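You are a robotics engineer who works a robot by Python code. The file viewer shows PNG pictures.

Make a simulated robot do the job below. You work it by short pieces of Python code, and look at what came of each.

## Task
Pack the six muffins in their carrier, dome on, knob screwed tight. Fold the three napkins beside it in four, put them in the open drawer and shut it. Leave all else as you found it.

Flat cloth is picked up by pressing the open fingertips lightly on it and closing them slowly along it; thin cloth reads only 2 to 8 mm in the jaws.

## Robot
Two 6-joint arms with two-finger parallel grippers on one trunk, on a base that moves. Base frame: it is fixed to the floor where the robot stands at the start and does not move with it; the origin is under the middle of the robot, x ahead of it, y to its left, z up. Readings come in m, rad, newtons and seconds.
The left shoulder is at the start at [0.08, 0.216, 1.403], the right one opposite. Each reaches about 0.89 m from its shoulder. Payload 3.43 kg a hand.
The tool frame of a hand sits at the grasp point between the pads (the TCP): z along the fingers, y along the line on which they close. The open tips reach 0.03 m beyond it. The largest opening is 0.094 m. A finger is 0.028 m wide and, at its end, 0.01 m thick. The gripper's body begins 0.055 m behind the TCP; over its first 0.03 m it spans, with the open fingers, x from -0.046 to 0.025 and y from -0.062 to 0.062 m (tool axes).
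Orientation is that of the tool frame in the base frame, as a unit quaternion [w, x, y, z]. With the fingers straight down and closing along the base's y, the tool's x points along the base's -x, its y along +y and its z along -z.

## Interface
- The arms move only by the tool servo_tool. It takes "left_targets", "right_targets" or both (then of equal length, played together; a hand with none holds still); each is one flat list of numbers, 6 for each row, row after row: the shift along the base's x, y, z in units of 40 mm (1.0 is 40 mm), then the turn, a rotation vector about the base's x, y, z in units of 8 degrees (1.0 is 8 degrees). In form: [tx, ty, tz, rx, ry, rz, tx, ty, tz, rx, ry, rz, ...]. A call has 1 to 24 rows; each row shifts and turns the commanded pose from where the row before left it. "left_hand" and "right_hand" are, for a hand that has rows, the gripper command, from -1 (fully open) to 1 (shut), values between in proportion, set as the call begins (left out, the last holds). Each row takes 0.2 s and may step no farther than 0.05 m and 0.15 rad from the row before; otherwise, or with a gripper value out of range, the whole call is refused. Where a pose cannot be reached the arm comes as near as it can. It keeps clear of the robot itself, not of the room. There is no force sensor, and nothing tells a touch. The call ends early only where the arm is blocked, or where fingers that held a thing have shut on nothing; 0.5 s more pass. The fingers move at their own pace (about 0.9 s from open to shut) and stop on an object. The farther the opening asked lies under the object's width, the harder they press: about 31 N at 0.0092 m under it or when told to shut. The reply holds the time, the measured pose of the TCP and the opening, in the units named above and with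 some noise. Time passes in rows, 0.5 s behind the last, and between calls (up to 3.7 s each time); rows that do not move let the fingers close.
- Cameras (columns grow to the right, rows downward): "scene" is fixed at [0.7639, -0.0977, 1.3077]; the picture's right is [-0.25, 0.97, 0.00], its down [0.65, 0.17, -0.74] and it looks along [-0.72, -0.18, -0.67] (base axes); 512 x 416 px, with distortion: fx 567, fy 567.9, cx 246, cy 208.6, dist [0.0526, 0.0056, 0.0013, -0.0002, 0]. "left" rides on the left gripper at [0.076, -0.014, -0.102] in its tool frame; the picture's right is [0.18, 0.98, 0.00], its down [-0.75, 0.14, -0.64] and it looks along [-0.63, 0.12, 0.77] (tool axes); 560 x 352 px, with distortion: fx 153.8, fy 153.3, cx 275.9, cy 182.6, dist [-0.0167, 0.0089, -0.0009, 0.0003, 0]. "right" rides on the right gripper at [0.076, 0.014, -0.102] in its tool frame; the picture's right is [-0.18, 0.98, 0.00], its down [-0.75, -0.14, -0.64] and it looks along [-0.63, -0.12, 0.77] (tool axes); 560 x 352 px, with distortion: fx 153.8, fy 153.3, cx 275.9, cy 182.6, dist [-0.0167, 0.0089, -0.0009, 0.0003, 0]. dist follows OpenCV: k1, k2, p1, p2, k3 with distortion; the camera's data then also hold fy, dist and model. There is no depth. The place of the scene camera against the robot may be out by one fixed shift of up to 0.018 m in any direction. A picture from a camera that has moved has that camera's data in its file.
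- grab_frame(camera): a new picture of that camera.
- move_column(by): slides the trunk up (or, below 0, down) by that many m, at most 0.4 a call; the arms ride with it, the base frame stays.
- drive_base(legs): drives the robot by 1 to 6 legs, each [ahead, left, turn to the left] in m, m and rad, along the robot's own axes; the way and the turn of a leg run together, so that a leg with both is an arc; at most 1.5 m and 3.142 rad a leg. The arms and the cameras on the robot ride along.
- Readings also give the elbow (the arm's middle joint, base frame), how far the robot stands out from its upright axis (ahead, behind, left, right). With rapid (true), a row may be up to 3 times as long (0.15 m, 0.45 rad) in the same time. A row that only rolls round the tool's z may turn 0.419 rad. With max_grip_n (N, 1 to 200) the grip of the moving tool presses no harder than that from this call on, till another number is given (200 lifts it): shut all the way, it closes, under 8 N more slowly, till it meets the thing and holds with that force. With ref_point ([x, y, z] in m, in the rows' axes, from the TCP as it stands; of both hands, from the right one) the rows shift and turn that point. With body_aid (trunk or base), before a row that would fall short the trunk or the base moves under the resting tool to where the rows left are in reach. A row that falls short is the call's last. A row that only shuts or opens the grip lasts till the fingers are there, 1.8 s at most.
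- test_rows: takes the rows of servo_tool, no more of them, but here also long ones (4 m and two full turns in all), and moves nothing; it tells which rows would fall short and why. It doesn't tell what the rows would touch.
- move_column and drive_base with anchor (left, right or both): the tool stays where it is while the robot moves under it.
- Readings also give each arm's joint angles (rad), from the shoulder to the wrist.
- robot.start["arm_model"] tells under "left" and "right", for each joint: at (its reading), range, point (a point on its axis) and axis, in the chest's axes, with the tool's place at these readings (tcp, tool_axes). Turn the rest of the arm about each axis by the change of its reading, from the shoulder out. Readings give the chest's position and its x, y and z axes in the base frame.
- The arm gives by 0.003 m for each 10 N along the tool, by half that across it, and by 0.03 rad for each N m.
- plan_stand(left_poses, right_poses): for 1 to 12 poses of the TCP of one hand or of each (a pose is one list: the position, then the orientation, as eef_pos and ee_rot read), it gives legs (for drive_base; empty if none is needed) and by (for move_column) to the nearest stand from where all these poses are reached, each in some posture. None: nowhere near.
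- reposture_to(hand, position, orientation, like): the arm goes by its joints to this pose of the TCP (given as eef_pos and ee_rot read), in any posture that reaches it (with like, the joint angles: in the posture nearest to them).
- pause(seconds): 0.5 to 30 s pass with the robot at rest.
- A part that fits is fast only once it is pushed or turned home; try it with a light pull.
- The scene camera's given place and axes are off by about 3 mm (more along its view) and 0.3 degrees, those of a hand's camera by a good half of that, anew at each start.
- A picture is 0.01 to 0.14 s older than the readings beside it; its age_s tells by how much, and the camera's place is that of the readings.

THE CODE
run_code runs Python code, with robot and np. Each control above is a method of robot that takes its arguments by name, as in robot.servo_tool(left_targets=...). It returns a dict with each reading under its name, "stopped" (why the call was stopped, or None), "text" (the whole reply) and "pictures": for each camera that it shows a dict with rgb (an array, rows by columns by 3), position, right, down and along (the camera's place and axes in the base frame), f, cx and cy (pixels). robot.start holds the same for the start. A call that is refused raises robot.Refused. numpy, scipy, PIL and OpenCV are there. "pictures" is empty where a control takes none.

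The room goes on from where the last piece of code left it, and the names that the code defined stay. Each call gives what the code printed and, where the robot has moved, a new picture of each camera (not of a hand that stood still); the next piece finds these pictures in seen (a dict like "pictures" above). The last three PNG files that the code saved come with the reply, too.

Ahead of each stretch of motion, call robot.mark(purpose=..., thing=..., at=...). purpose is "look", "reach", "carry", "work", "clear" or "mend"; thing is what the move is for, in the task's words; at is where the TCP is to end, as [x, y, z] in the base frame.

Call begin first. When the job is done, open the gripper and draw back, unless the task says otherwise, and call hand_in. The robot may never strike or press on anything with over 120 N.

Request:
begin()

```text
The code runs in /workdir/runs/start0.
time_s: 0.0
left_eef_pos: [0.3891, -0.0195, 0.8922]
left_ee_rot: [-0.001, 0.0, 1.0, 0.0]
left_width: 0.0939
left_joint angles: [-0.651, 0.099, 0.0, 1.749, 0.0, -1.85, 0.651]
left_elbow: [0.138, 0.172, 1.046]
right_eef_pos: [0.295, -0.4415, 0.8687]
right_ee_rot: [0.003, -0.002, 1.0, -0.002]
right_width: 0.0939
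right_joint angles: [0.813, -0.122, 0.0, 1.92, 0.003, -1.789, -0.815]
right_elbow: [0.0749, -0.21, 1.039]
trunk travel left (down, up): [-0.734, 0.106]
robot x, y, heading: [0.0009, 0.0009, 0.001]
stands out: [0.44, 0.33, 0.31, 0.5]
chest position: [0.0002, -0.0001, 1.4027]
chest axes: [[1.0, 0.0, -0.0001], [0.0, 1.0, 0.0001], [0.0001, -0.0001, 1.0]]
at 0 s; pictures: scene, right, left
```

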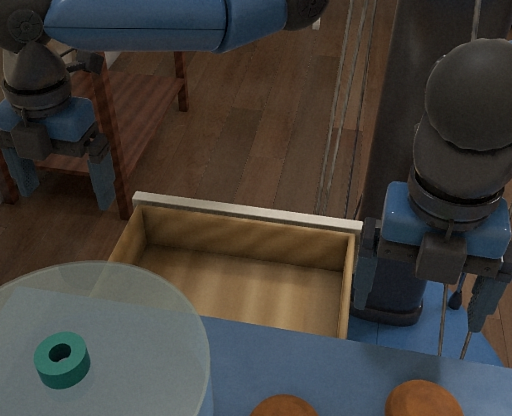

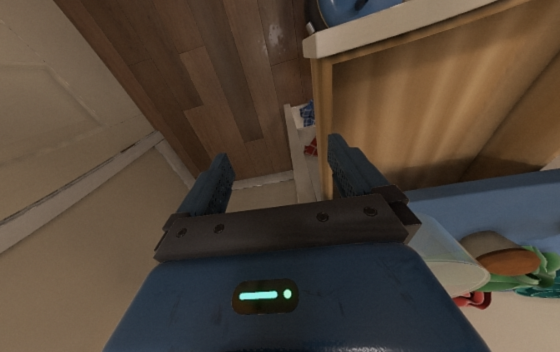

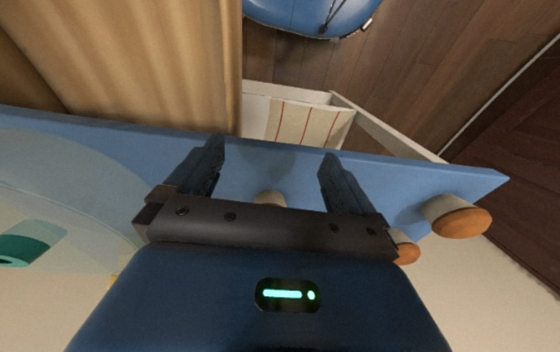

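```python
import json, cv2
from PIL import Image
s=robot.start
for k,v in s.items():
    if k=='pictures':
        for c,p in v.items():
            print(c,{a:(b if a!='rgb' else b.shape) for a,b in p.items()})
    else: print(k,v)
for c,p in s['pictures'].items():
    Image.fromarray(p['rgb']).resize((p['rgb'].shape[1]*2,p['rgb'].shape[0]*2),Image.LANCZOS).save(f's_{c}.png')
print([m for m in dir(robot) if not m.startswith('_')])
```

```text
stopped None
text time_s: 0.0
left_eef_pos: [0.3891, -0.0195, 0.8922]
left_ee_rot: [-0.001, 0.0, 1.0, 0.0]
left_width: 0.0939
left_joint angles: [-0.651, 0.099, 0.0, 1.749, 0.0, -1.85, 0.651]
left_elbow: [0.138, 0.172, 1.046]
right_eef_pos: [0.295, -0.4415, 0.8687]
right_ee_rot: [0.003, -0.002, 1.0, -0.002]
right_width: 0.0939
right_joint angles: [0.813, -0.122, 0.0, 1.92, 0.003, -1.789, -0.815]
right_elbow: [0.0749, -0.21, 1.039]
trunk travel left (down, up): [-0.734, 0.106]
robot x, y, heading: [0.0009, 0.0009, 0.001]
stands out: [0.44, 0.33, 0.31, 0.5]
chest position: [0.0002, -0.0001, 1.4027]
chest axes: [[1.0, 0.0, -0.0001], [0.0, 1.0, 0.0001], [0.0001, -0.0001, 1.0]]
time_s 0.0
left_eef_pos [0.3891, -0.0195, 0.8922]
left_ee_rot [-0.001, 0.0, 1.0, 0.0]
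left_width 0.0939
left_joint angles [-0.651, 0.099, 0.0, 1.749, 0.0, -1.85, 0.651]
left_elbow [0.138, 0.172, 1.046]
right_eef_pos [0.295, -0.4415, 0.8687]
right_ee_rot [0.003, -0.002, 1.0, -0.002]
right_width 0.0939
right_joint angles [0.813, -0.122, 0.0, 1.92, 0.003, -1.789, -0.815]
right_elbow [0.0749, -0.21, 1.039]
trunk travel left (down, up) [-0.734, 0.106]
robot x, y, heading [0.0009, 0.0009, 0.001]
stands out [0.44, 0.33, 0.31, 0.5]
chest position [0.0002, -0.0001, 1.4027]
chest axes [[1.0, 0.0, -0.0001], [0.0, 1.0, 0.0001], [0.0001, -0.0001, 1.0]]
scene {'position': array([ 0.7639, -0.0977,  1.3077]), 'right': array([-0.2479,  0.9688,  0.    ]), 'down': array([ 0.6511,  0.1666, -0.7405]), 'along': array([-0.7174, -0.1836, -0.672 ]), 'f': 567.0, 'cx': 246.0, 'cy': 208.6, 'fy': 567.9, 'dist': array([ 0.0526,  0.0056,  0.0013, -0.0002,  0.    ]), 'model': 'radial', 'age_s': 0.094, 'rgb': (416, 512, 3)}
right {'position': array([ 0.2183, -0.4273,  0.9709]), 'right': array([ 0.1805,  0.9836, -0.002 ]), 'down': array([ 0.749 , -0.1361,  0.6484]), 'along': array([ 0.6375, -0.1185, -0.7613]), 'f': 153.8, 'cx': 275.9, 'cy': 182.6, 'fy': 153.3, 'dist': array([-0.0167,  0.0089, -0.0009,  0.0003,  0.    ]), 'model': 'radial', 'age_s': 0.026, 'rgb': (352, 560, 3)}
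left {'position': array([ 0.3134, -0.0338,  0.9949]), 'right': array([-1.840e-01,  9.829e-01,  5.000e-04]), 'down': array([0.7541, 0.1409, 0.6415]), 'along': array([ 0.6305,  0.1183, -0.7671]), 'f': 153.8, 'cx': 275.9, 'cy': 182.6, 'fy': 153.3, 'dist': array([-0.0167,  0.0089, -0.0009,  0.0003,  0.    ]), 'model': 'radial', 'age_s': 0.052, 'rgb': (352, 560, 3)}
arm_model {'left': {'at': [-0.65031, 0.09966, 0.0, 1.74882, 0.00035, -1.84935, 0.65066], 'range': [[-1.8675, 1.8675], [-1.15192, 2.16421], [0.0, 0.0], [0.03491, 2.56563], [-2.86234, 2.86234], [-2.00713, 2.00713], [-3.00197, 3.00197]], 'point': [[0.0798, 0.2157, 0.1021], [0.0798, 0.2157, 0.0002], [0.0884, 0.2092, -0.108], [0.1379, 0.1716, -0.3567], [0.2237, 0.1063, -0.3645], [0.389, -0.0194, -0.3052], [0.389, -0.0194, -0.3752]], 'axis': [[-0.0001, 0.0001, 1.0], [-0.6054, -0.7959, 0.0], [0.0, 0.0, 0.0], [-0.6054, -0.7959, 0.0], [-0.7654, 0.5822, -0.2744], [-0.6055, -0.7959, 0.0003], [0.0008, -0.0001, 1.0]], 'slides': [False, False, False, False, False, False, False], 'tcp': [0.3888, -0.0194, -0.5102], 'tool_axes': [[-1.0, -0.0003, 0.0008], [-0.0003, 1.0, 0.0001], [-0.0008, 0.0001, -1.0]]}, 'right': {'at': [0.81245, -0.12287, 0.0, 1.92021, 0.00332, -1.78966, -0.81594], 'range': [[-1.8675, 1.8675], [-1.15192, 2.16421], [0.0, 0.0], [0.03491, 2.56563], [-2.86234, 2.86234], [-2.00713, 2.00713], [-3.00197, 3.00197]], 'point': [[0.0798, -0.2155, 0.1021], [0.0798, -0.2155, 0.0002], [0.0707, -0.2059, -0.1077], [0.0746, -0.21, -0.364], [0.1484, -0.2879, -0.3772], [0.2931, -0.4407, -0.3287], [0.2936, -0.4409, -0.3987]], 'axis': [[0.0001, -0.0001, -1.0], [-0.726, -0.6877, 0.0], [0.0, 0.0, 0.0], [-0.726, -0.6877, 0.0], [0.6701, -0.7074, 0.2249], [-0.7255, -0.6882, -0.0033], [0.0079, -0.0035, -1.0]], 'slides': [False, False, False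, False, False, False, False], 'tcp': [0.2947, -0.4414, -0.5336], 'tool_axes': [[-1.0, -0.0041, -0.0079], [-0.0041, 1.0, -0.0035], [0.0079, -0.0035, -1.0]]}}
['Refused', 'start']
at 0 s; pictures: s_scene.png, s_right.png, s_left.png
```

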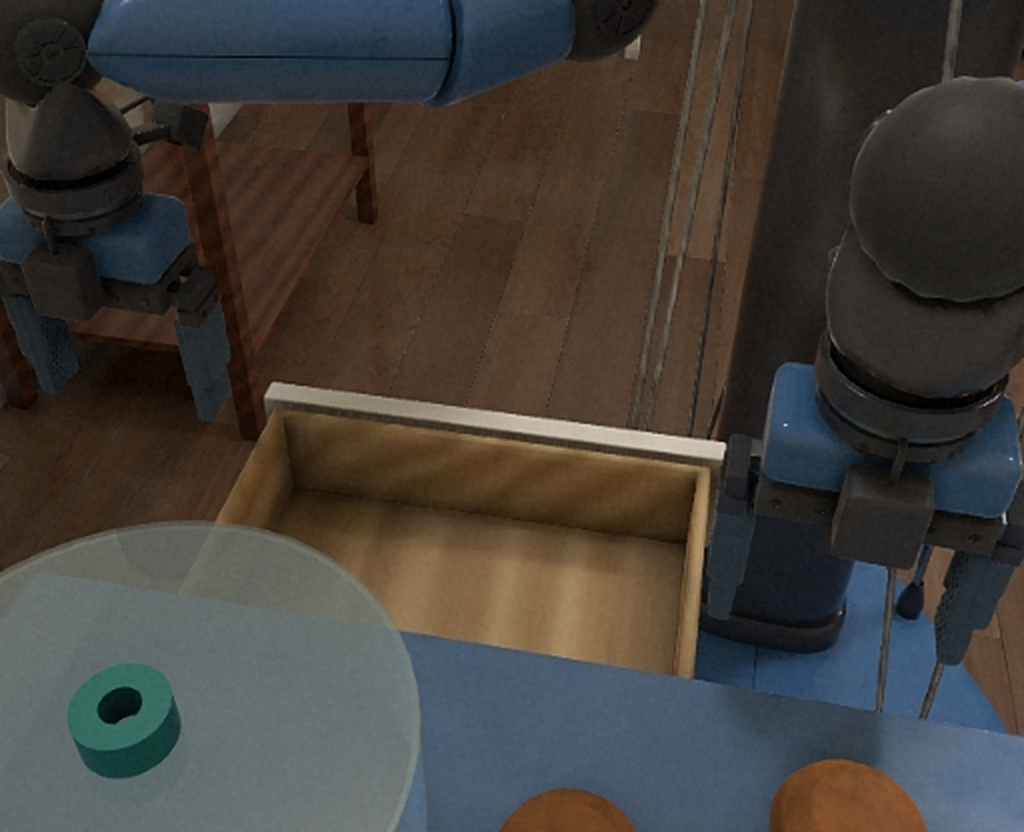

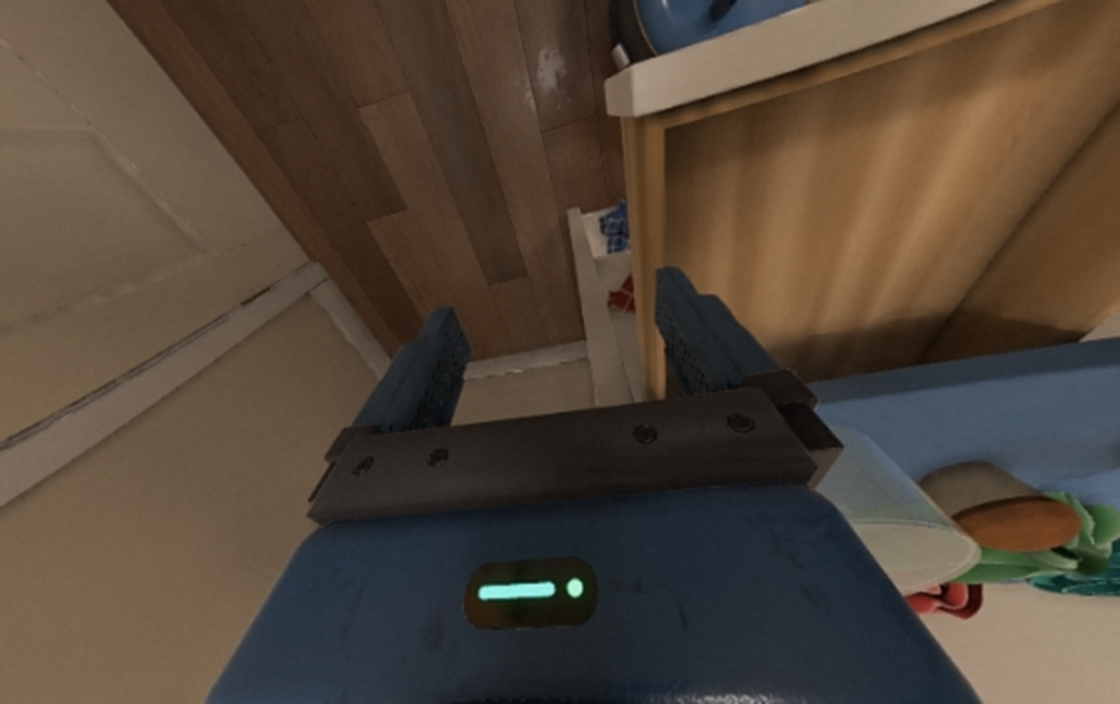

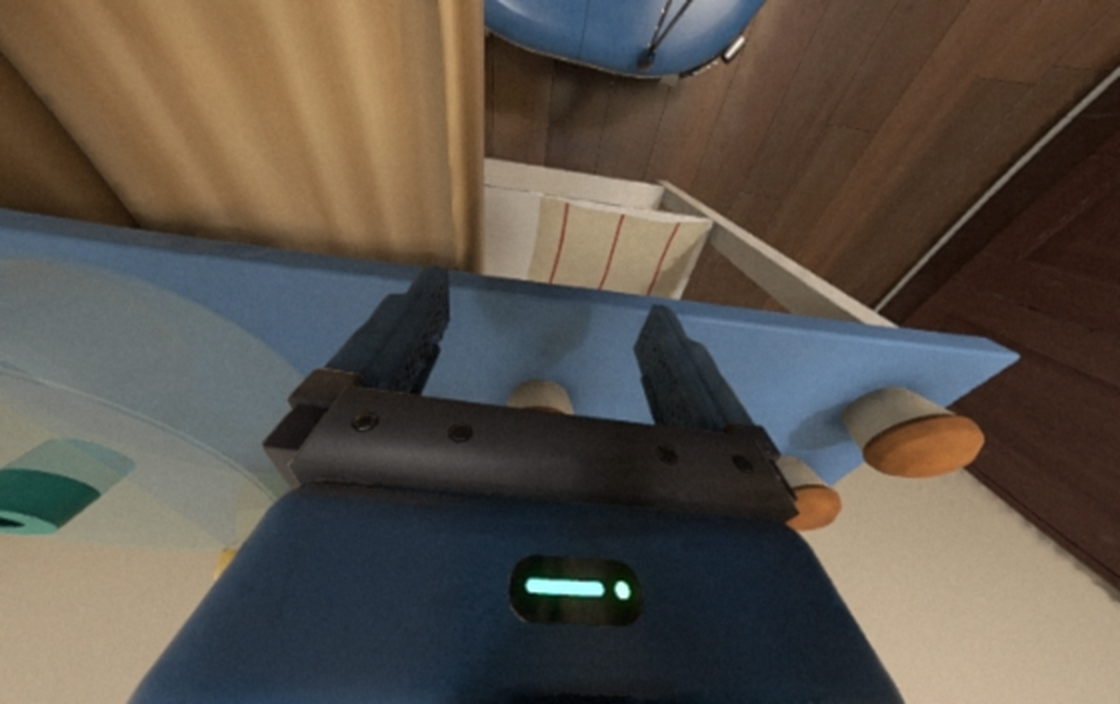

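```python
from scipy.spatial.transform import Rotation as Rot, Slerp
from scipy.optimize import least_squares
np.set_printoptions(precision=4,suppress=True,linewidth=150)
def Kof(p): return np.array([[p['f'],0,p['cx']],[0,p.get('fy',p['f']),p['cy']],[0,0,1.]])
def Rof(p): return np.stack([p['right'],p['down'],p['along']],1)
def ray(p,uv):
    uv=np.array(uv,float).reshape(-1,1,2)
    n=cv2.undistortPointsIter(uv,Kof(p),np.array(p['dist'],float),None,None,(3,50,1e-9)).reshape(-1,2)
    d=np.c_[n,np.ones(len(n))]@Rof(p).T
    d/=np.linalg.norm(d,axis=1,keepdims=True)
    return d if len(d)>1 else d[0]
def onz(p,uv,z):
    d=np.atleast_2d(ray(p,uv)); t=(z-p['position'][2])/d[:,2]
    r=p['position']+d*t[:,None]
    return r if len(r)>1 else r[0]
def proj(p,X):
    X=np.atleast_2d(np.array(X,float)); c=(X-p['position'])@Rof(p)
    x=c[:,0]/c[:,2]; y=c[:,1]/c[:,2]; k1,k2,p1,p2,k3=p['dist']; r2=x*x+y*y
    f=1+k1*r2+k2*r2**2+k3*r2**3
    xd=x*f+2*p1*x*y+p2*(r2+2*x*x); yd=y*f+p1*(r2+2*y*y)+2*p2*x*y
    r=np.c_[xd*p['f']+p['cx'],yd*p.get('fy',p['f'])+p['cy']]
    return r if len(r)>1 else r[0]
def tri(*obs):
    A=np.zeros((3,3));b=np.zeros(3)
    for p,uv in obs:
        d=ray(p,uv);M=np.eye(3)-np.outer(d,d);A+=M;b+=M@p['position']
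    X=np.linalg.solve(A,b)
    return X,[np.round(proj(p,X)-np.array(uv),1) for p,uv in obs]
P0=s['pictures']; S0,L0,R0=P0['scene'],P0['left'],P0['right']
# drawer front, top corner at -y end
print(tri((S0,(133,199)),(R0,(304,41))))
print(tri((S0,(136,192)),(R0,(316,33))))
for z in (0.76,0.78,0.8,0.82,0.85):
    print(z,'edge scene',onz(S0,[(215,317),(512,368),(20,288)],z).ravel(),'edge left',onz(L0,[(0,113),(230,142),(509,178)],z).ravel())
def crop(p,x0,y0,x1,y1,k,name,grid=None):
    im=p['rgb'] if isinstance(p,dict) else p
    c=cv2.resize(im[y0:y1,x0:x1],None,fx=k,fy=k,interpolation=cv2.INTER_CUBIC)
    if grid:
        for x in range((x0//grid+1)*grid,x1,grid):
            X=int((x-x0+.5)*k); cv2.line(c,(X,0),(X,8),(255,255,0),1); cv2.putText(c,str(x),(X-10,20),0,0.4,(255,255,0),1)
        for y in range((y0//grid+1)*grid,y1,grid):
            Y=int((y-y0+.5)*k); cv2.line(c,(0,Y),(8,Y),(255,255,0),1); cv2.putText(c,str(y),(10,Y+4),0,0.4,(255,255,0),1)
    Image.fromarray(c).save(name); return c
```

```text
(array([ 0.2157, -0.4018,  0.7765]), [array([ 1.1, -0.4]), array([-1.4,  1.7])])
(array([ 0.2138, -0.3947,  0.7903]), [array([ 2.1, -0.9]), array([-3.1,  3.8])])
0.76 edge scene [ 0.3732 -0.2356  0.76    0.3562  0.0958  0.76    0.3893 -0.4817  0.76  ] edge left [ 0.4527 -0.4027  0.76    0.4351 -0.0872  0.76    0.4132  0.4427  0.76  ]
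0.78 edge scene [ 0.3874 -0.2306  0.78    0.3711  0.0888  0.78    0.403  -0.4677  0.78  ] edge left [ 0.4408 -0.3713  0.78    0.4247 -0.0827  0.78    0.4047  0.4022  0.78  ]
0.8 edge scene [ 0.4017 -0.2255  0.8     0.386   0.0817  0.8     0.4167 -0.4537  0.8   ] edge left [ 0.429  -0.3399  0.8     0.4143 -0.0781  0.8     0.3962  0.3616  0.8   ]
0.82 edge scene [ 0.416  -0.2205  0.82    0.4009  0.0746  0.82    0.4304 -0.4396  0.82  ] edge left [ 0.4171 -0.3085  0.82    0.404  -0.0736  0.82    0.3877  0.321   0.82  ]
0.85 edge scene [ 0.4374 -0.213   0.85    0.4232  0.064   0.85    0.4509 -0.4186  0.85  ] edge left [ 0.3993 -0.2614  0.85    0.3884 -0.0667  0.85    0.375   0.2601  0.85  ]
at 0 s; pictures: none, as the robot has not moved
```

```python
def q2R(q): return Rot.from_quat([q[1],q[2],q[3],q[0]])
def R2q(R):
    x,y,z,w=R.as_quat(); return [float(w),float(x),float(y),float(z)]
RD=q2R([0,0,1,0])
def ori(yaw=0,pitch=0,roll=0):
    # pitch>0: fingers lean ahead (towards +x before yaw); roll>0 fingers lean to +y; degrees
    return Rot.from_euler('z',yaw,degrees=True)*Rot.from_euler('y',-pitch,degrees=True)*Rot.from_euler('x',roll,degrees=True)*RD
ST={'r':s}
LOG=[]
def upd(r):
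    if 'left_eef_pos' in r: ST['r']=r
    return r
def pose(h):
    r=ST['r']; return np.array(r[h+'_eef_pos'],float),q2R(r[h+'_ee_rot'])
def show(r=None):
    r=r or ST['r']
    print('t',r.get('time_s'),'stopped',r.get('stopped'))
    for h in('left','right'):
        R=q2R(r[h+'_ee_rot']); e=(R*RD.inv()).as_euler('ZYX',degrees=True)
        print(' ',h,r[h+'_eef_pos'],'ypr',np.round([e[0],-e[1],e[2]],1),'w',r[h+'_width'],'q',r[h+'_joint angles'],'elb',r[h+'_elbow'])
def dense(p0,R0,wps,rnd=0.04):
    # polyline with rounded corners; wps: list of (pos,Rot or None)
    P=[np.array(p0,float)];Rs=[R0]
    for w in wps:
        P.append(np.array(w[0],float)); Rs.append(w[1] if len(w)>1 and w[1] is not None else Rs[-1])
    n=len(P)-1
    def at(u):
        i=min(int(u),n-1);f=u-i
        return P[i]+(P[i+1]-P[i])*f
    L=[max(np.linalg.norm(P[i+1]-P[i]),1e-6) for i in range(n)]
    U=np.linspace(0,n,200*n+1); pts=np.array([at(u) for u in U])
    for i in range(1,n):
        r=min(rnd,0.45*L[i-1],0.45*L[i]); ua=i-r/L[i-1]; ub=i+r/L[i]
        if r<1e-4: continue
        a,b=at(ua),at(ub); m=(U>ua)&(U<ub)
        t=np.where(U[m]<i,0.5*(U[m]-ua)/(i-ua),0.5+0.5*(U[m]-i)/(ub-i))[:,None]
        pts[m]=(1-t)**2*a+2*t*(1-t)*P[i]+t*t*b
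    rots=Slerp(np.arange(n+1),Rot.concatenate(Rs))(U)
    return pts,rots
def cost(pts,rots,v,w):
    dp=np.linalg.norm(np.diff(pts,axis=0),axis=1); dr=(rots[1:]*rots[:-1].inv()).magnitude()
    return np.r_[0,np.cumsum(np.maximum(dp/v,dr/w)+1e-9)]
def profile(n,ease=True):
    wts=np.ones(n)
    if ease and n>=4: wts[0]=0.6; wts[-1]=0.4; wts[-2]=0.8
    elif ease and n>=2: wts[-1]=0.6
    return np.r_[0,np.cumsum(wts)]
def nrows(c,ease=True):
    n=1
    while profile(n,ease)[-1]<c[-1]: n+=1
    return n
def sample(pts,rots,c,n,ease=True):
    t=profile(n,ease); t=t/t[-1]*c[-1]; t[-1]=c[-1]
    p=np.stack([np.interp(t,c,pts[:,k]) for k in range(3)],1); R=Slerp(c,rots)(np.clip(t,0,c[-1]))
    return np.c_[np.diff(p,axis=0)/0.04,(R[1:]*R[:-1].inv()).as_rotvec()/np.radians(8)]
def plan(left=None,right=None,v=0.045,w=0.14,rnd=0.04,ease=True,n=None):
    D={}
    for h,wp in(('left',left),('right',right)):
        if wp is not None:
            pts,rots=dense(*pose(h),wp,rnd); D[h]=(pts,rots,cost(pts,rots,v,w))
    N=max([nrows(d[2],ease) for d in D.values()]+[n or 1])
    return {h:sample(*d,N,ease) for h,d in D.items()}
def g(width): return float(np.clip(1-2*width/0.094,-1,1))
def run(rows,lw=None,rw=None,quiet=False,**kw):
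    N=len(next(iter(rows.values()))); k=int(np.ceil(N/24)); idx=np.array_split(np.arange(N),k)
    for ii in idx:
        a={h+'_targets':[round(float(x),5) for x in r[ii].ravel()] for h,r in rows.items()}
        if lw is not None: a['left_hand']=g(lw)
        if rw is not None: a['right_hand']=g(rw)
        r=upd(robot.servo_tool(**a,**kw))
        if r['stopped']: print('STOPPED',r['stopped']); print(r['text']); break
    if not quiet: show(r)
    return r
def test(rows):
    N=len(next(iter(rows.values())))
    if N>24:
        rr={}
        for h,r in rows.items():
            o=[]
            for ii in np.array_split(np.arange(N),24):
                R=Rot.identity()
                for i in ii: R=Rot.from_rotvec(r[i,3:]*np.radians(8))*R
                o.append(np.r_[r[ii,:3].sum(0),R.as_rotvec()/np.radians(8)])
            rr[h]=np.array(o)
        rows=rr
    r=robot.test_rows(**{h+'_targets':[round(float(x),5) for x in r.ravel()] for h,r in rows.items()})
    print(N,'rows:',r['text']); return r
rows=plan(left=[([0.39,0.0,1.02],None),([0.43,0.10,1.14],ori(0,8))],right=[([0.30,-0.43,1.04],None),([0.42,-0.30,1.15],ori(0,8))])
test(rows)
```

```text
10 rows: left hand would fall short: row 3, 4, 5, 6, 7, 8, 9, 10 (row 3: joint 5 at its end (1 is at the shoulder); short by 0.032 m and 0.0 rad; no clear posture reaches the last pose from here; it does with the base -0.212 m ahead and 0.212 to the left; it does with the tool turned by [0.0, -0.524, 0.0] rad about the base axes; with body_aid the robot looks for a place from which the rows are in reach)
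right hand would fall short: row 3, 4, 5, 6, 7, 8, 9, 10 (row 3: joint 5 at its end (1 is at the shoulder); short by 0.041 m and 0.0 rad; no clear posture reaches the last pose from here; it does with the base -0.212 m ahead and 0.212 to the left; with body_aid the robot looks for a place from which the rows are in reach)
at 0 s; pictures: scene
```

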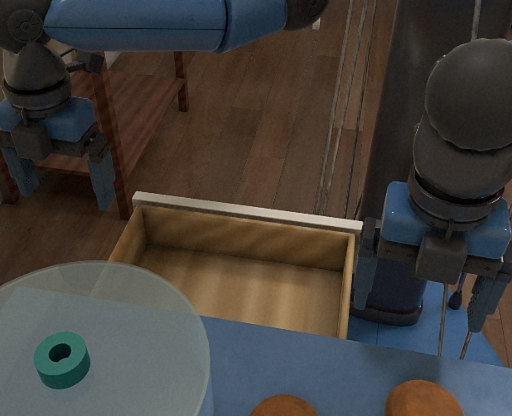

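```python
AM=s['arm_model']
def fk(h,q,chest=None,full=False):
    m=AM[h]; R=np.eye(3); t=np.zeros(3); pts=[]
    for i in range(7):
        a=np.array(m['axis'][i]); p=np.array(m['point'][i]); pts.append(R@p+t)
        if np.linalg.norm(a)<.5: continue
        Ri=Rot.from_rotvec(a/np.linalg.norm(a)*(q[i]-m['at'][i])).as_matrix()
        t=R@(p-Ri@p)+t; R=R@Ri
    c=np.array(ST['r']['chest position']) if chest is None else np.array(chest[0])
    C=np.array(ST['r']['chest axes']).T if chest is None else Rot.from_euler('z',chest[1]).as_matrix()
    P=C@(R@np.array(m['tcp'])+t)+c; RR=Rot.from_matrix(C@R@np.array(m['tool_axes']).T)
    if full: return P,RR,np.array([C@p+c for p in pts])
    return P,RR
FI=[0,1,3,4,5,6]
def ik(h,p,R,q0=None,chest=None):
    q0=np.array(ST['r'][h+'_joint angles'] if q0 is None else q0,float); rg=np.array(AM[h]['range'])[FI]
    def f(x):
        q=np.zeros(7);q[FI]=x;P,RR=fk(h,q,chest); return np.r_[P-p,0.3*(RR*R.inv()).as_rotvec()]
    r=least_squares(f,np.clip(q0[FI],rg[:,0]+1e-4,rg[:,1]-1e-4),bounds=(rg[:,0],rg[:,1]),xtol=1e-6,ftol=1e-6,max_nfev=40)
    q=np.zeros(7);q[FI]=r.x; return q,np.linalg.norm(r.fun)
import time;t0=time.time()
for pitch in (0,15,30):
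    print('pitch',pitch,'chest 1.505')
    for z in (1.25,1.2,1.15,1.1,1.05,1.0,0.95,0.9,0.85,0.8,0.75):
        print(z,' '.join(('%.2f'%x if ik('left',np.array([x,0.216,z]),ori(0,pitch),chest=([0,0,1.505],0))[1]<1e-3 else '  . ') for x in np.arange(0.25,0.9,0.05)))
print(time.time()-t0)
```

```text
pitch 0 chest 1.505
1.25   .    .    .    .    .    .    .    .    .    .  0.75   .    . 
1.2   .    .    .    .    .    .    .    .    .  0.70 0.75   .    . 
1.15   .    .    .    .    .    .    .    .  0.65 0.70   .    .    . 
1.1   .    .    .    .    .    .    .  0.60 0.65 0.70   .    .    . 
1.05 0.25   .    .    .    .  0.50 0.55 0.60 0.65 0.70   .    .    . 
1.0 0.25 0.30 0.35 0.40 0.45 0.50 0.55 0.60 0.65   .    .    .    . 
0.95 0.25 0.30 0.35 0.40 0.45 0.50 0.55 0.60 0.65   .    .    .    . 
0.9 0.25 0.30 0.35 0.40 0.45 0.50 0.55 0.60   .    .    .    .    . 
0.85 0.25 0.30 0.35 0.40 0.45 0.50 0.55   .    .    .    .    .    . 
0.8 0.25 0.30 0.35 0.40 0.45 0.50   .    .    .    .    .    .    . 
0.75 0.25 0.30 0.35 0.40 0.45   .    .    .    .    .    .    .    . 
pitch 15 chest 1.505
1.25   .    .    .    .    .    .    .    .    .  0.70 0.75 0.80   . 
1.2   .    .    .    .    .    .    .    .  0.65 0.70 0.75 0.80   . 
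1.15   .    .    .    .    .    .  0.55 0.60 0.65 0.70 0.75   .    . 
1.1   .    .  0.35 0.40 0.45 0.50 0.55 0.60 0.65 0.70 0.75   .    . 
1.05 0.25 0.30 0.35 0.40 0.45 0.50 0.55 0.60 0.65 0.70 0.75   .    . 
1.0 0.25 0.30 0.35 0.40 0.45 0.50 0.55 0.60 0.65 0.70   .    .    . 
0.95 0.25 0.30 0.35 0.40 0.45 0.50 0.55 0.60 0.65 0.70   .    .    . 
0.9 0.25 0.30 0.35 0.40 0.45 0.50 0.55 0.60 0.65   .    .    .    . 
0.85 0.25 0.30 0.35 0.40 0.45 0.50 0.55 0.60   .    .    .    .    . 
0.8 0.25 0.30 0.35 0.40 0.45 0.50 0.55   .    .    .    .    .    . 
0.75 0.25 0.30 0.35 0.40 0.45 0.50   .    .    .    .    .    .    . 
pitch 30 chest 1.505
1.25   .    .    .    .    .    .    .  0.60 0.65 0.70 0.75 0.80 0.85
1.2   .    .    .    .  0.45 0.50 0.55 0.60 0.65 0.70 0.75 0.80 0.85
1.15   .    .    .  0.40 0.45 0.50 0.55 0.60 0.65 0.70 0.75 0.80   . 
1.1   .    .  0.35 0.40 0.45 0.50 0.55 0.60 0.65 0.70 0.75 0.80   . 
1.05 0.25 0.30 0.35 0.40 0.45 0.50 0.55 0.60 0.65 0.70 0.75 0.80   . 
1.0 0.25 0.30 0.35 0.40 0.45 0.50 0.55 0.60 0.65 0.70 0.75   .    . 
0.95 0.25 0.30 0.35 0.40 0.45 0.50 0.55 0.60 0.65 0.70 0.75   .    . 
0.9 0.25 0.30 0.35 0.40 0.45 0.50 0.55 0.60 0.65 0.70   .    .    . 
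0.85 0.25 0.30 0.35 0.40 0.45 0.50 0.55 0.60 0.65   .    .    .    . 
0.8 0.25 0.30 0.35 0.40 0.45 0.50 0.55 0.60   .    .    .    .    . 
0.75 0.25 0.30 0.35 0.40 0.45 0.50 0.55   .    .    .    .    .    . 
10.9477379322052
at 0 s; pictures: none, as the robot has not moved
```

```python
robot.mark(purpose='look',thing='muffins, carrier and napkins on the table',at=[0.42,0.08,1.12])
upd(robot.move_column(by=0.10)); show()
rows=plan(left=[([0.42,0.08,1.12],ori(0,22))],right=[([0.34,-0.40,1.06],ori(0,16)),([0.41,-0.30,1.12],ori(0,23))])
r=test(rows)
```

```text
t 1.8 stopped None
  left [0.3892, -0.0194, 0.9915] ypr [ 0.  -0.1  0. ] w 0.0939 q [-0.649, 0.099, 0.0, 1.747, 0.0, -1.848, 0.651] elb [0.138, 0.171, 1.146]
  right [0.2953, -0.4411, 0.9681] ypr [ 0.2  0.3 -0.2] w 0.0939 q [0.812, -0.122, 0.0, 1.918, 0.003, -1.789, -0.815] elb [0.075, -0.21, 1.138]
7 rows: every row is in reach
at 2 s; pictures: scene, right, left
```

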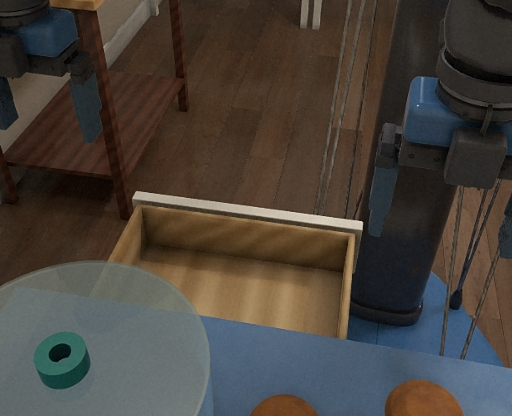

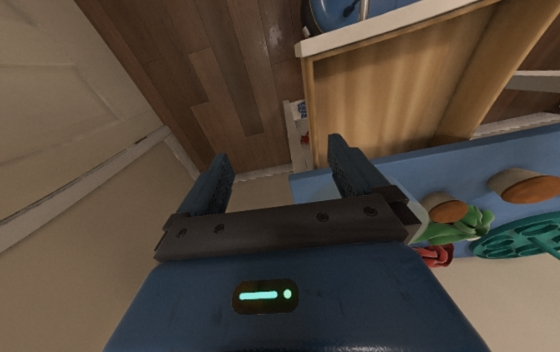

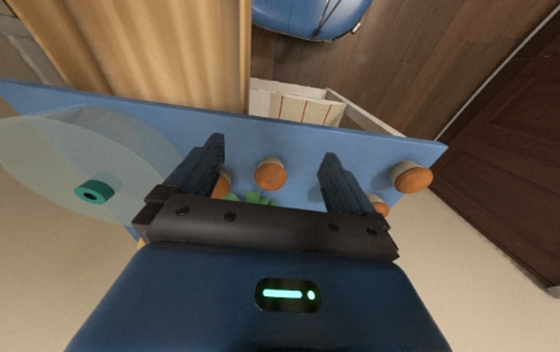

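```python
P1=dict(seen)
r=run(rows)
P2=r['pictures']
crop(P2['left'],0,0,560,260,3,'a.png',20); crop(P2['right'],0,0,560,260,3,'b.png',20)
```

```text
t 3.6 stopped None
  left [0.4202, 0.0798, 1.121] ypr [-0.2 22.  -0.1] w 0.0939 q [-0.475, -0.03, 0.0, 2.285, -0.178, -1.904, 0.382] elb [0.104, 0.204, 1.139]
  right [0.4095, -0.3001, 1.1207] ypr [ 0.  22.8 -0.2] w 0.0939 q [0.323, -0.119, 0.0, 2.372, 0.126, -1.871, -0.262] elb [0.074, -0.214, 1.138]
Traceback (most recent call last):
  File "code6", line 5, in <module>
    crop(P2['left'],0,0,560,260,3,'a.png',20); crop(P2['right'],0,0,560,260,3,'b.png',20)
         ~~^^^^^^^^
KeyError: 'left'
at 4 s; pictures: scene, right, left
```

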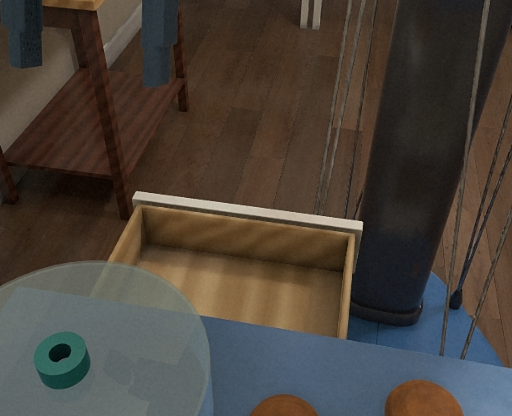

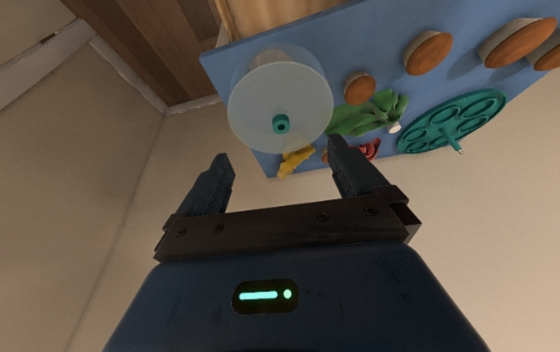

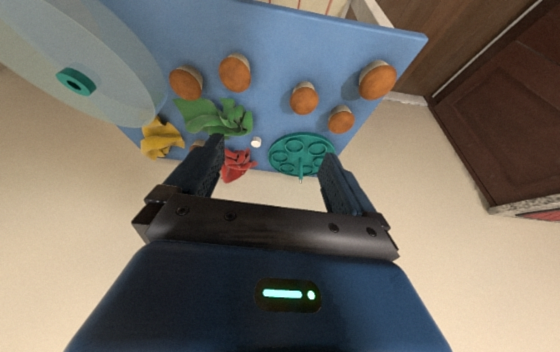

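```python
P2=dict(seen)
def grab(c,n=1):
    ps=[robot.grab_frame(camera=c)['pictures'][c] for i in range(n)]
    p=dict(ps[-1]); p['rgb']=np.clip(np.mean([q['rgb'].astype(float) for q in ps],0)+.5,0,255).astype(np.uint8)
    for k in('position','right','down','along'): p[k]=np.mean([q[k] for q in ps],0)
    return p
L2=grab('left',4);R2=grab('right',4);S2=grab('scene',4)
crop(L2,100,0,440,200,4,'a.png',20); crop(R2,190,0,560,200,4,'b.png',20)
def topdown(p,z,x0,x1,y0,y1,res=0.001,name=None,grid=0.05):
    # image: up = +x, left = +y
    xs=np.arange(x1,x0,-res); ys=np.arange(y1,y0,-res)
    X,Y=np.meshgrid(xs,ys,indexing='ij'); W=np.c_[X.ravel(),Y.ravel(),np.full(X.size,z)]
    uv=proj(p,W); bad=((W-p['position'])@p['along'])<0.01; uv[bad]=-10
    im=cv2.remap(p['rgb'],uv[:,0].reshape(X.shape).astype(np.float32),uv[:,1].reshape(X.shape).astype(np.float32),cv2.INTER_CUBIC)
    if grid:
        o=im.copy()
        for x in np.arange(np.ceil(x0/grid)*grid,x1,grid):
            r=int(round((x1-x)/res)); cv2.line(o,(0,r),(im.shape[1],r),(255,255,255),1); cv2.putText(im,'%.2f'%x,(2,r-2),0,0.4,(255,255,0),1); cv2.putText(o,'%.2f'%x,(2,r-2),0,0.4,(255,255,0),1)
        for y in np.arange(np.ceil(y0/grid)*grid,y1,grid):
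            c=int(round((y1-y)/res)); cv2.line(o,(c,0),(c,im.shape[0]),(255,255,255),1); cv2.putText(im,'%.2f'%y,(c+2,12),0,0.4,(255,255,0),1); cv2.putText(o,'%.2f'%y,(c+2,12),0,0.4,(255,255,0),1)
        im=cv2.addWeighted(im,0.8,o,0.2,0)
    if name: Image.fromarray(im).save(name)
    return im
a=topdown(L2,0.82,0.35,1.15,-0.55,0.45,0.00125);b=topdown(R2,0.82,0.35,1.15,-0.55,0.45,0.00125)
Image.fromarray(np.hstack([a,b])).save('c.png')
```

```text
at 4 s; pictures: a.png, b.png, c.png
```

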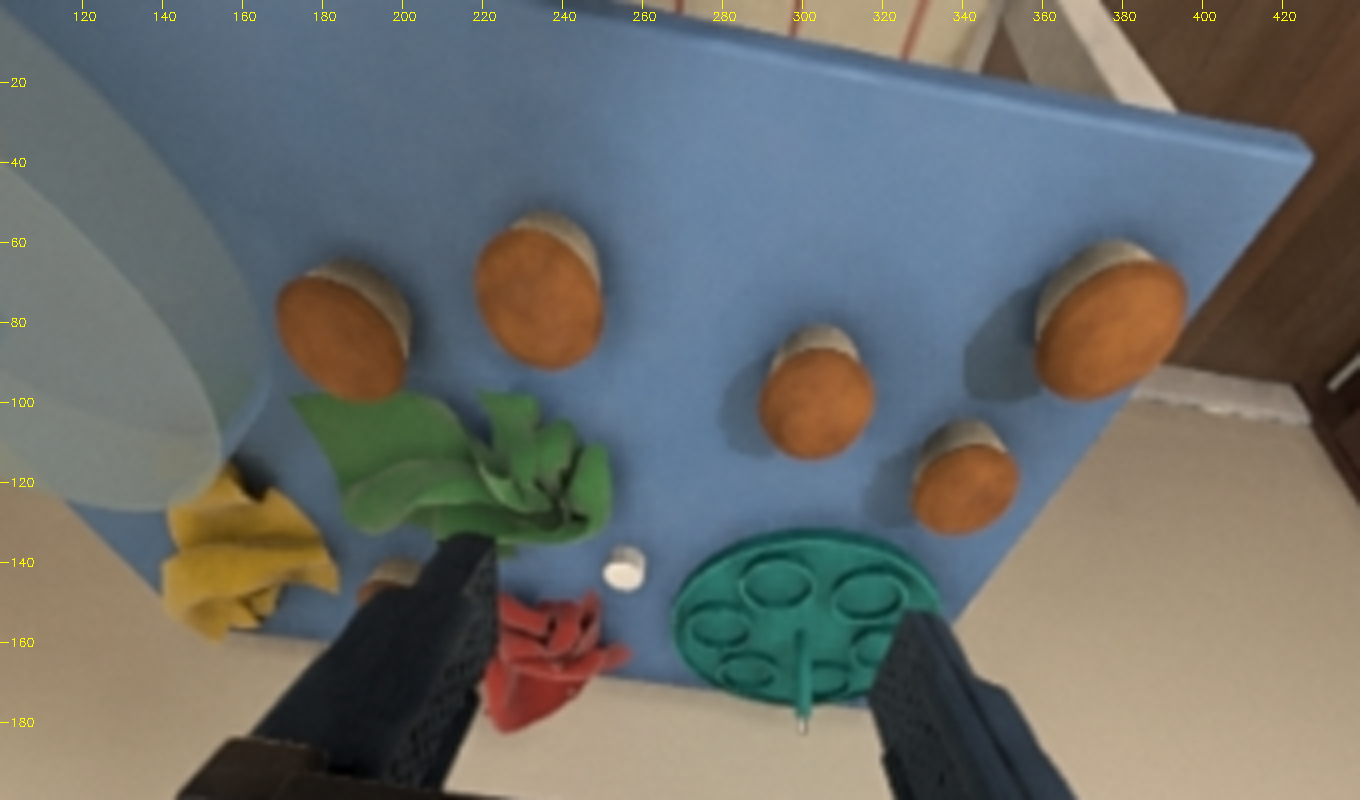

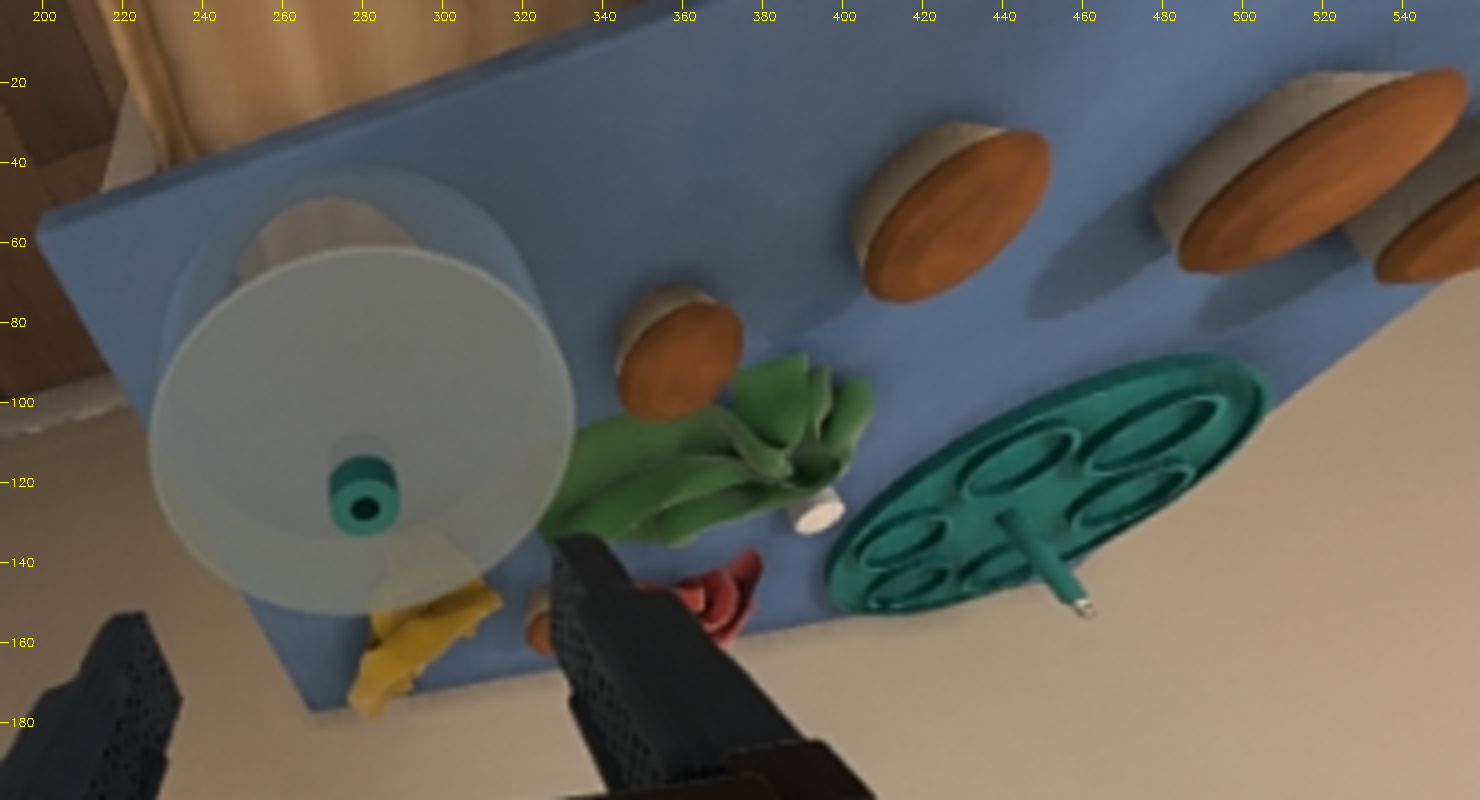

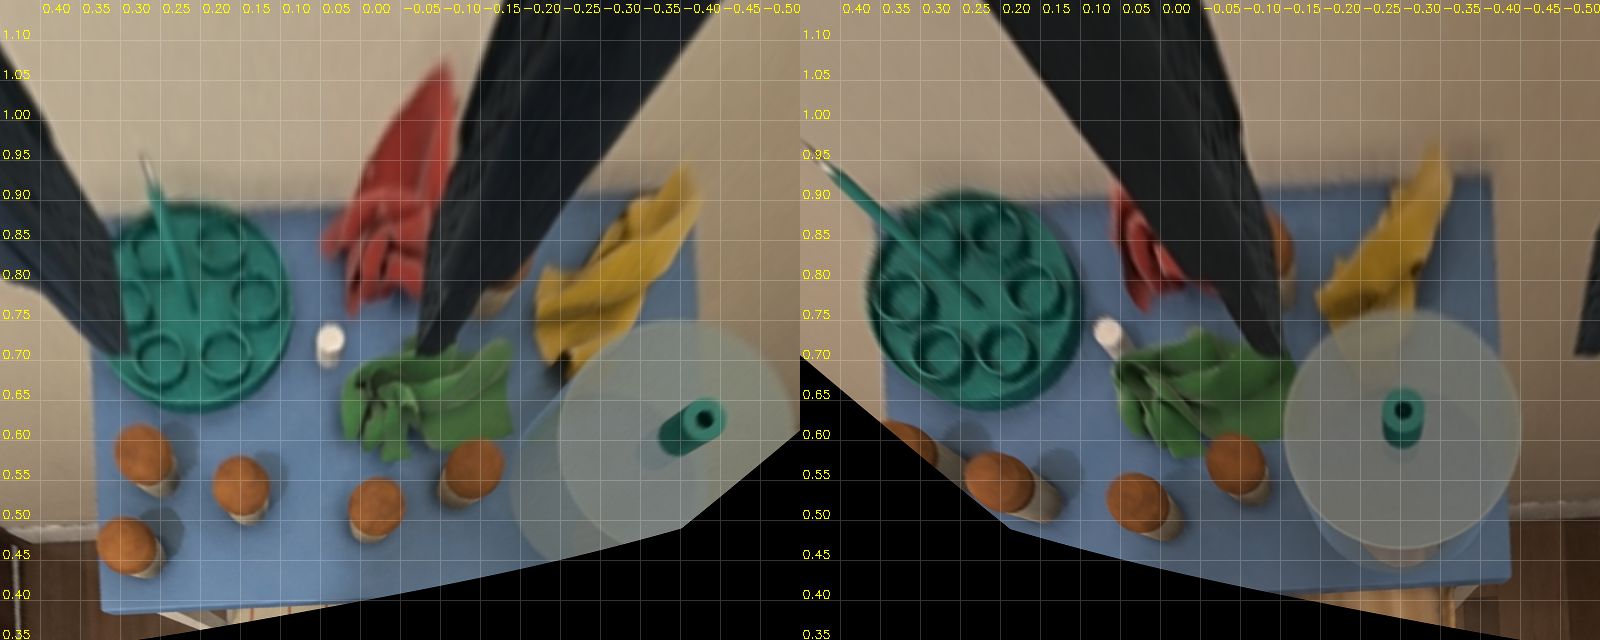

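```python
L1,R1=P1['left'],P1['right']
def ca(x,y): return (100+(x+.5)/4-.5,(y+.5)/4-.5)
def cb(x,y): return (190+(x+.5)/4-.5,(y+.5)/4-.5)
print('post tip',tri((L2,ca(803,730)),(R2,cb(1089,611))))
print('post foot',tri((L2,ca(803,632)),(R2,cb(1008,515))))
print('knob top',tri((L2,ca(625,572)),(R2,cb(819,513))))
print('boss hole',tri((L2,(73,85)),(R2,cb(364,508)),(S2,(60,352)),(L1,(91,196))))
print('table corner +y',tri((L2,ca(1312,156)),(L0,(509.5,178)),(L1,(447,147))))
print('table corner -y',tri((R2,cb(39,236)),(R1,(289,177)),(S2,(19,288))))
print('m1',tri((L2,ca(342,338)),(R2,cb(681,361))))
print('m2',tri((L2,ca(540,298)),(R2,cb(957,216))))
print('m3',tri((L2,ca(817,404)),(R2,cb(1322,170))))
crop(L1,0,0,560,260,3,'a.png',20); crop(R1,260,0,560,290,4,'b.png',20); crop(S2,0,160,512,416,3,'c.png',20)
```

```text
post tip (array([0.7448, 0.2042, 0.9385]), [array([-0.1,  0.4]), array([-0. , -0.4])])
post foot (array([0.7455, 0.2044, 0.8376]), [array([-0.2,  0.8]), array([ 0.1, -1. ])])
knob top (array([0.7004, 0.0402, 0.8419]), [array([-0.1,  0.6]), array([ 0. , -0.7])])
boss hole (array([ 0.5469, -0.3025,  0.9158]), [array([1.3, 1.2]), array([-1.5, -0.3]), array([4.7, 0.8]), array([-1.4,  0.6])])
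table corner +y (array([0.3875, 0.3217, 0.8199]), [array([-0.6,  0.7]), array([ 0.1, -0.1]), array([ 0.4, -0.4])])
table corner -y (array([ 0.4279, -0.4392,  0.8145]), [array([-1.4, -1.8]), array([-0.9,  2.3]), array([3.8, 1.6])])
m1 (array([ 0.533 , -0.1173,  0.8633]), [array([0., 1.]), array([ 0.1, -1. ])])
m2 (array([ 0.4901, -0.0099,  0.8637]), [array([-0. ,  0.6]), array([ 0.2, -0.7])])
m3 (array([0.5114, 0.139 , 0.8658]), [array([ 0.1, -0.2]), array([-0.2,  0.3])])
at 4 s; pictures: a.png, b.png, c.png
```

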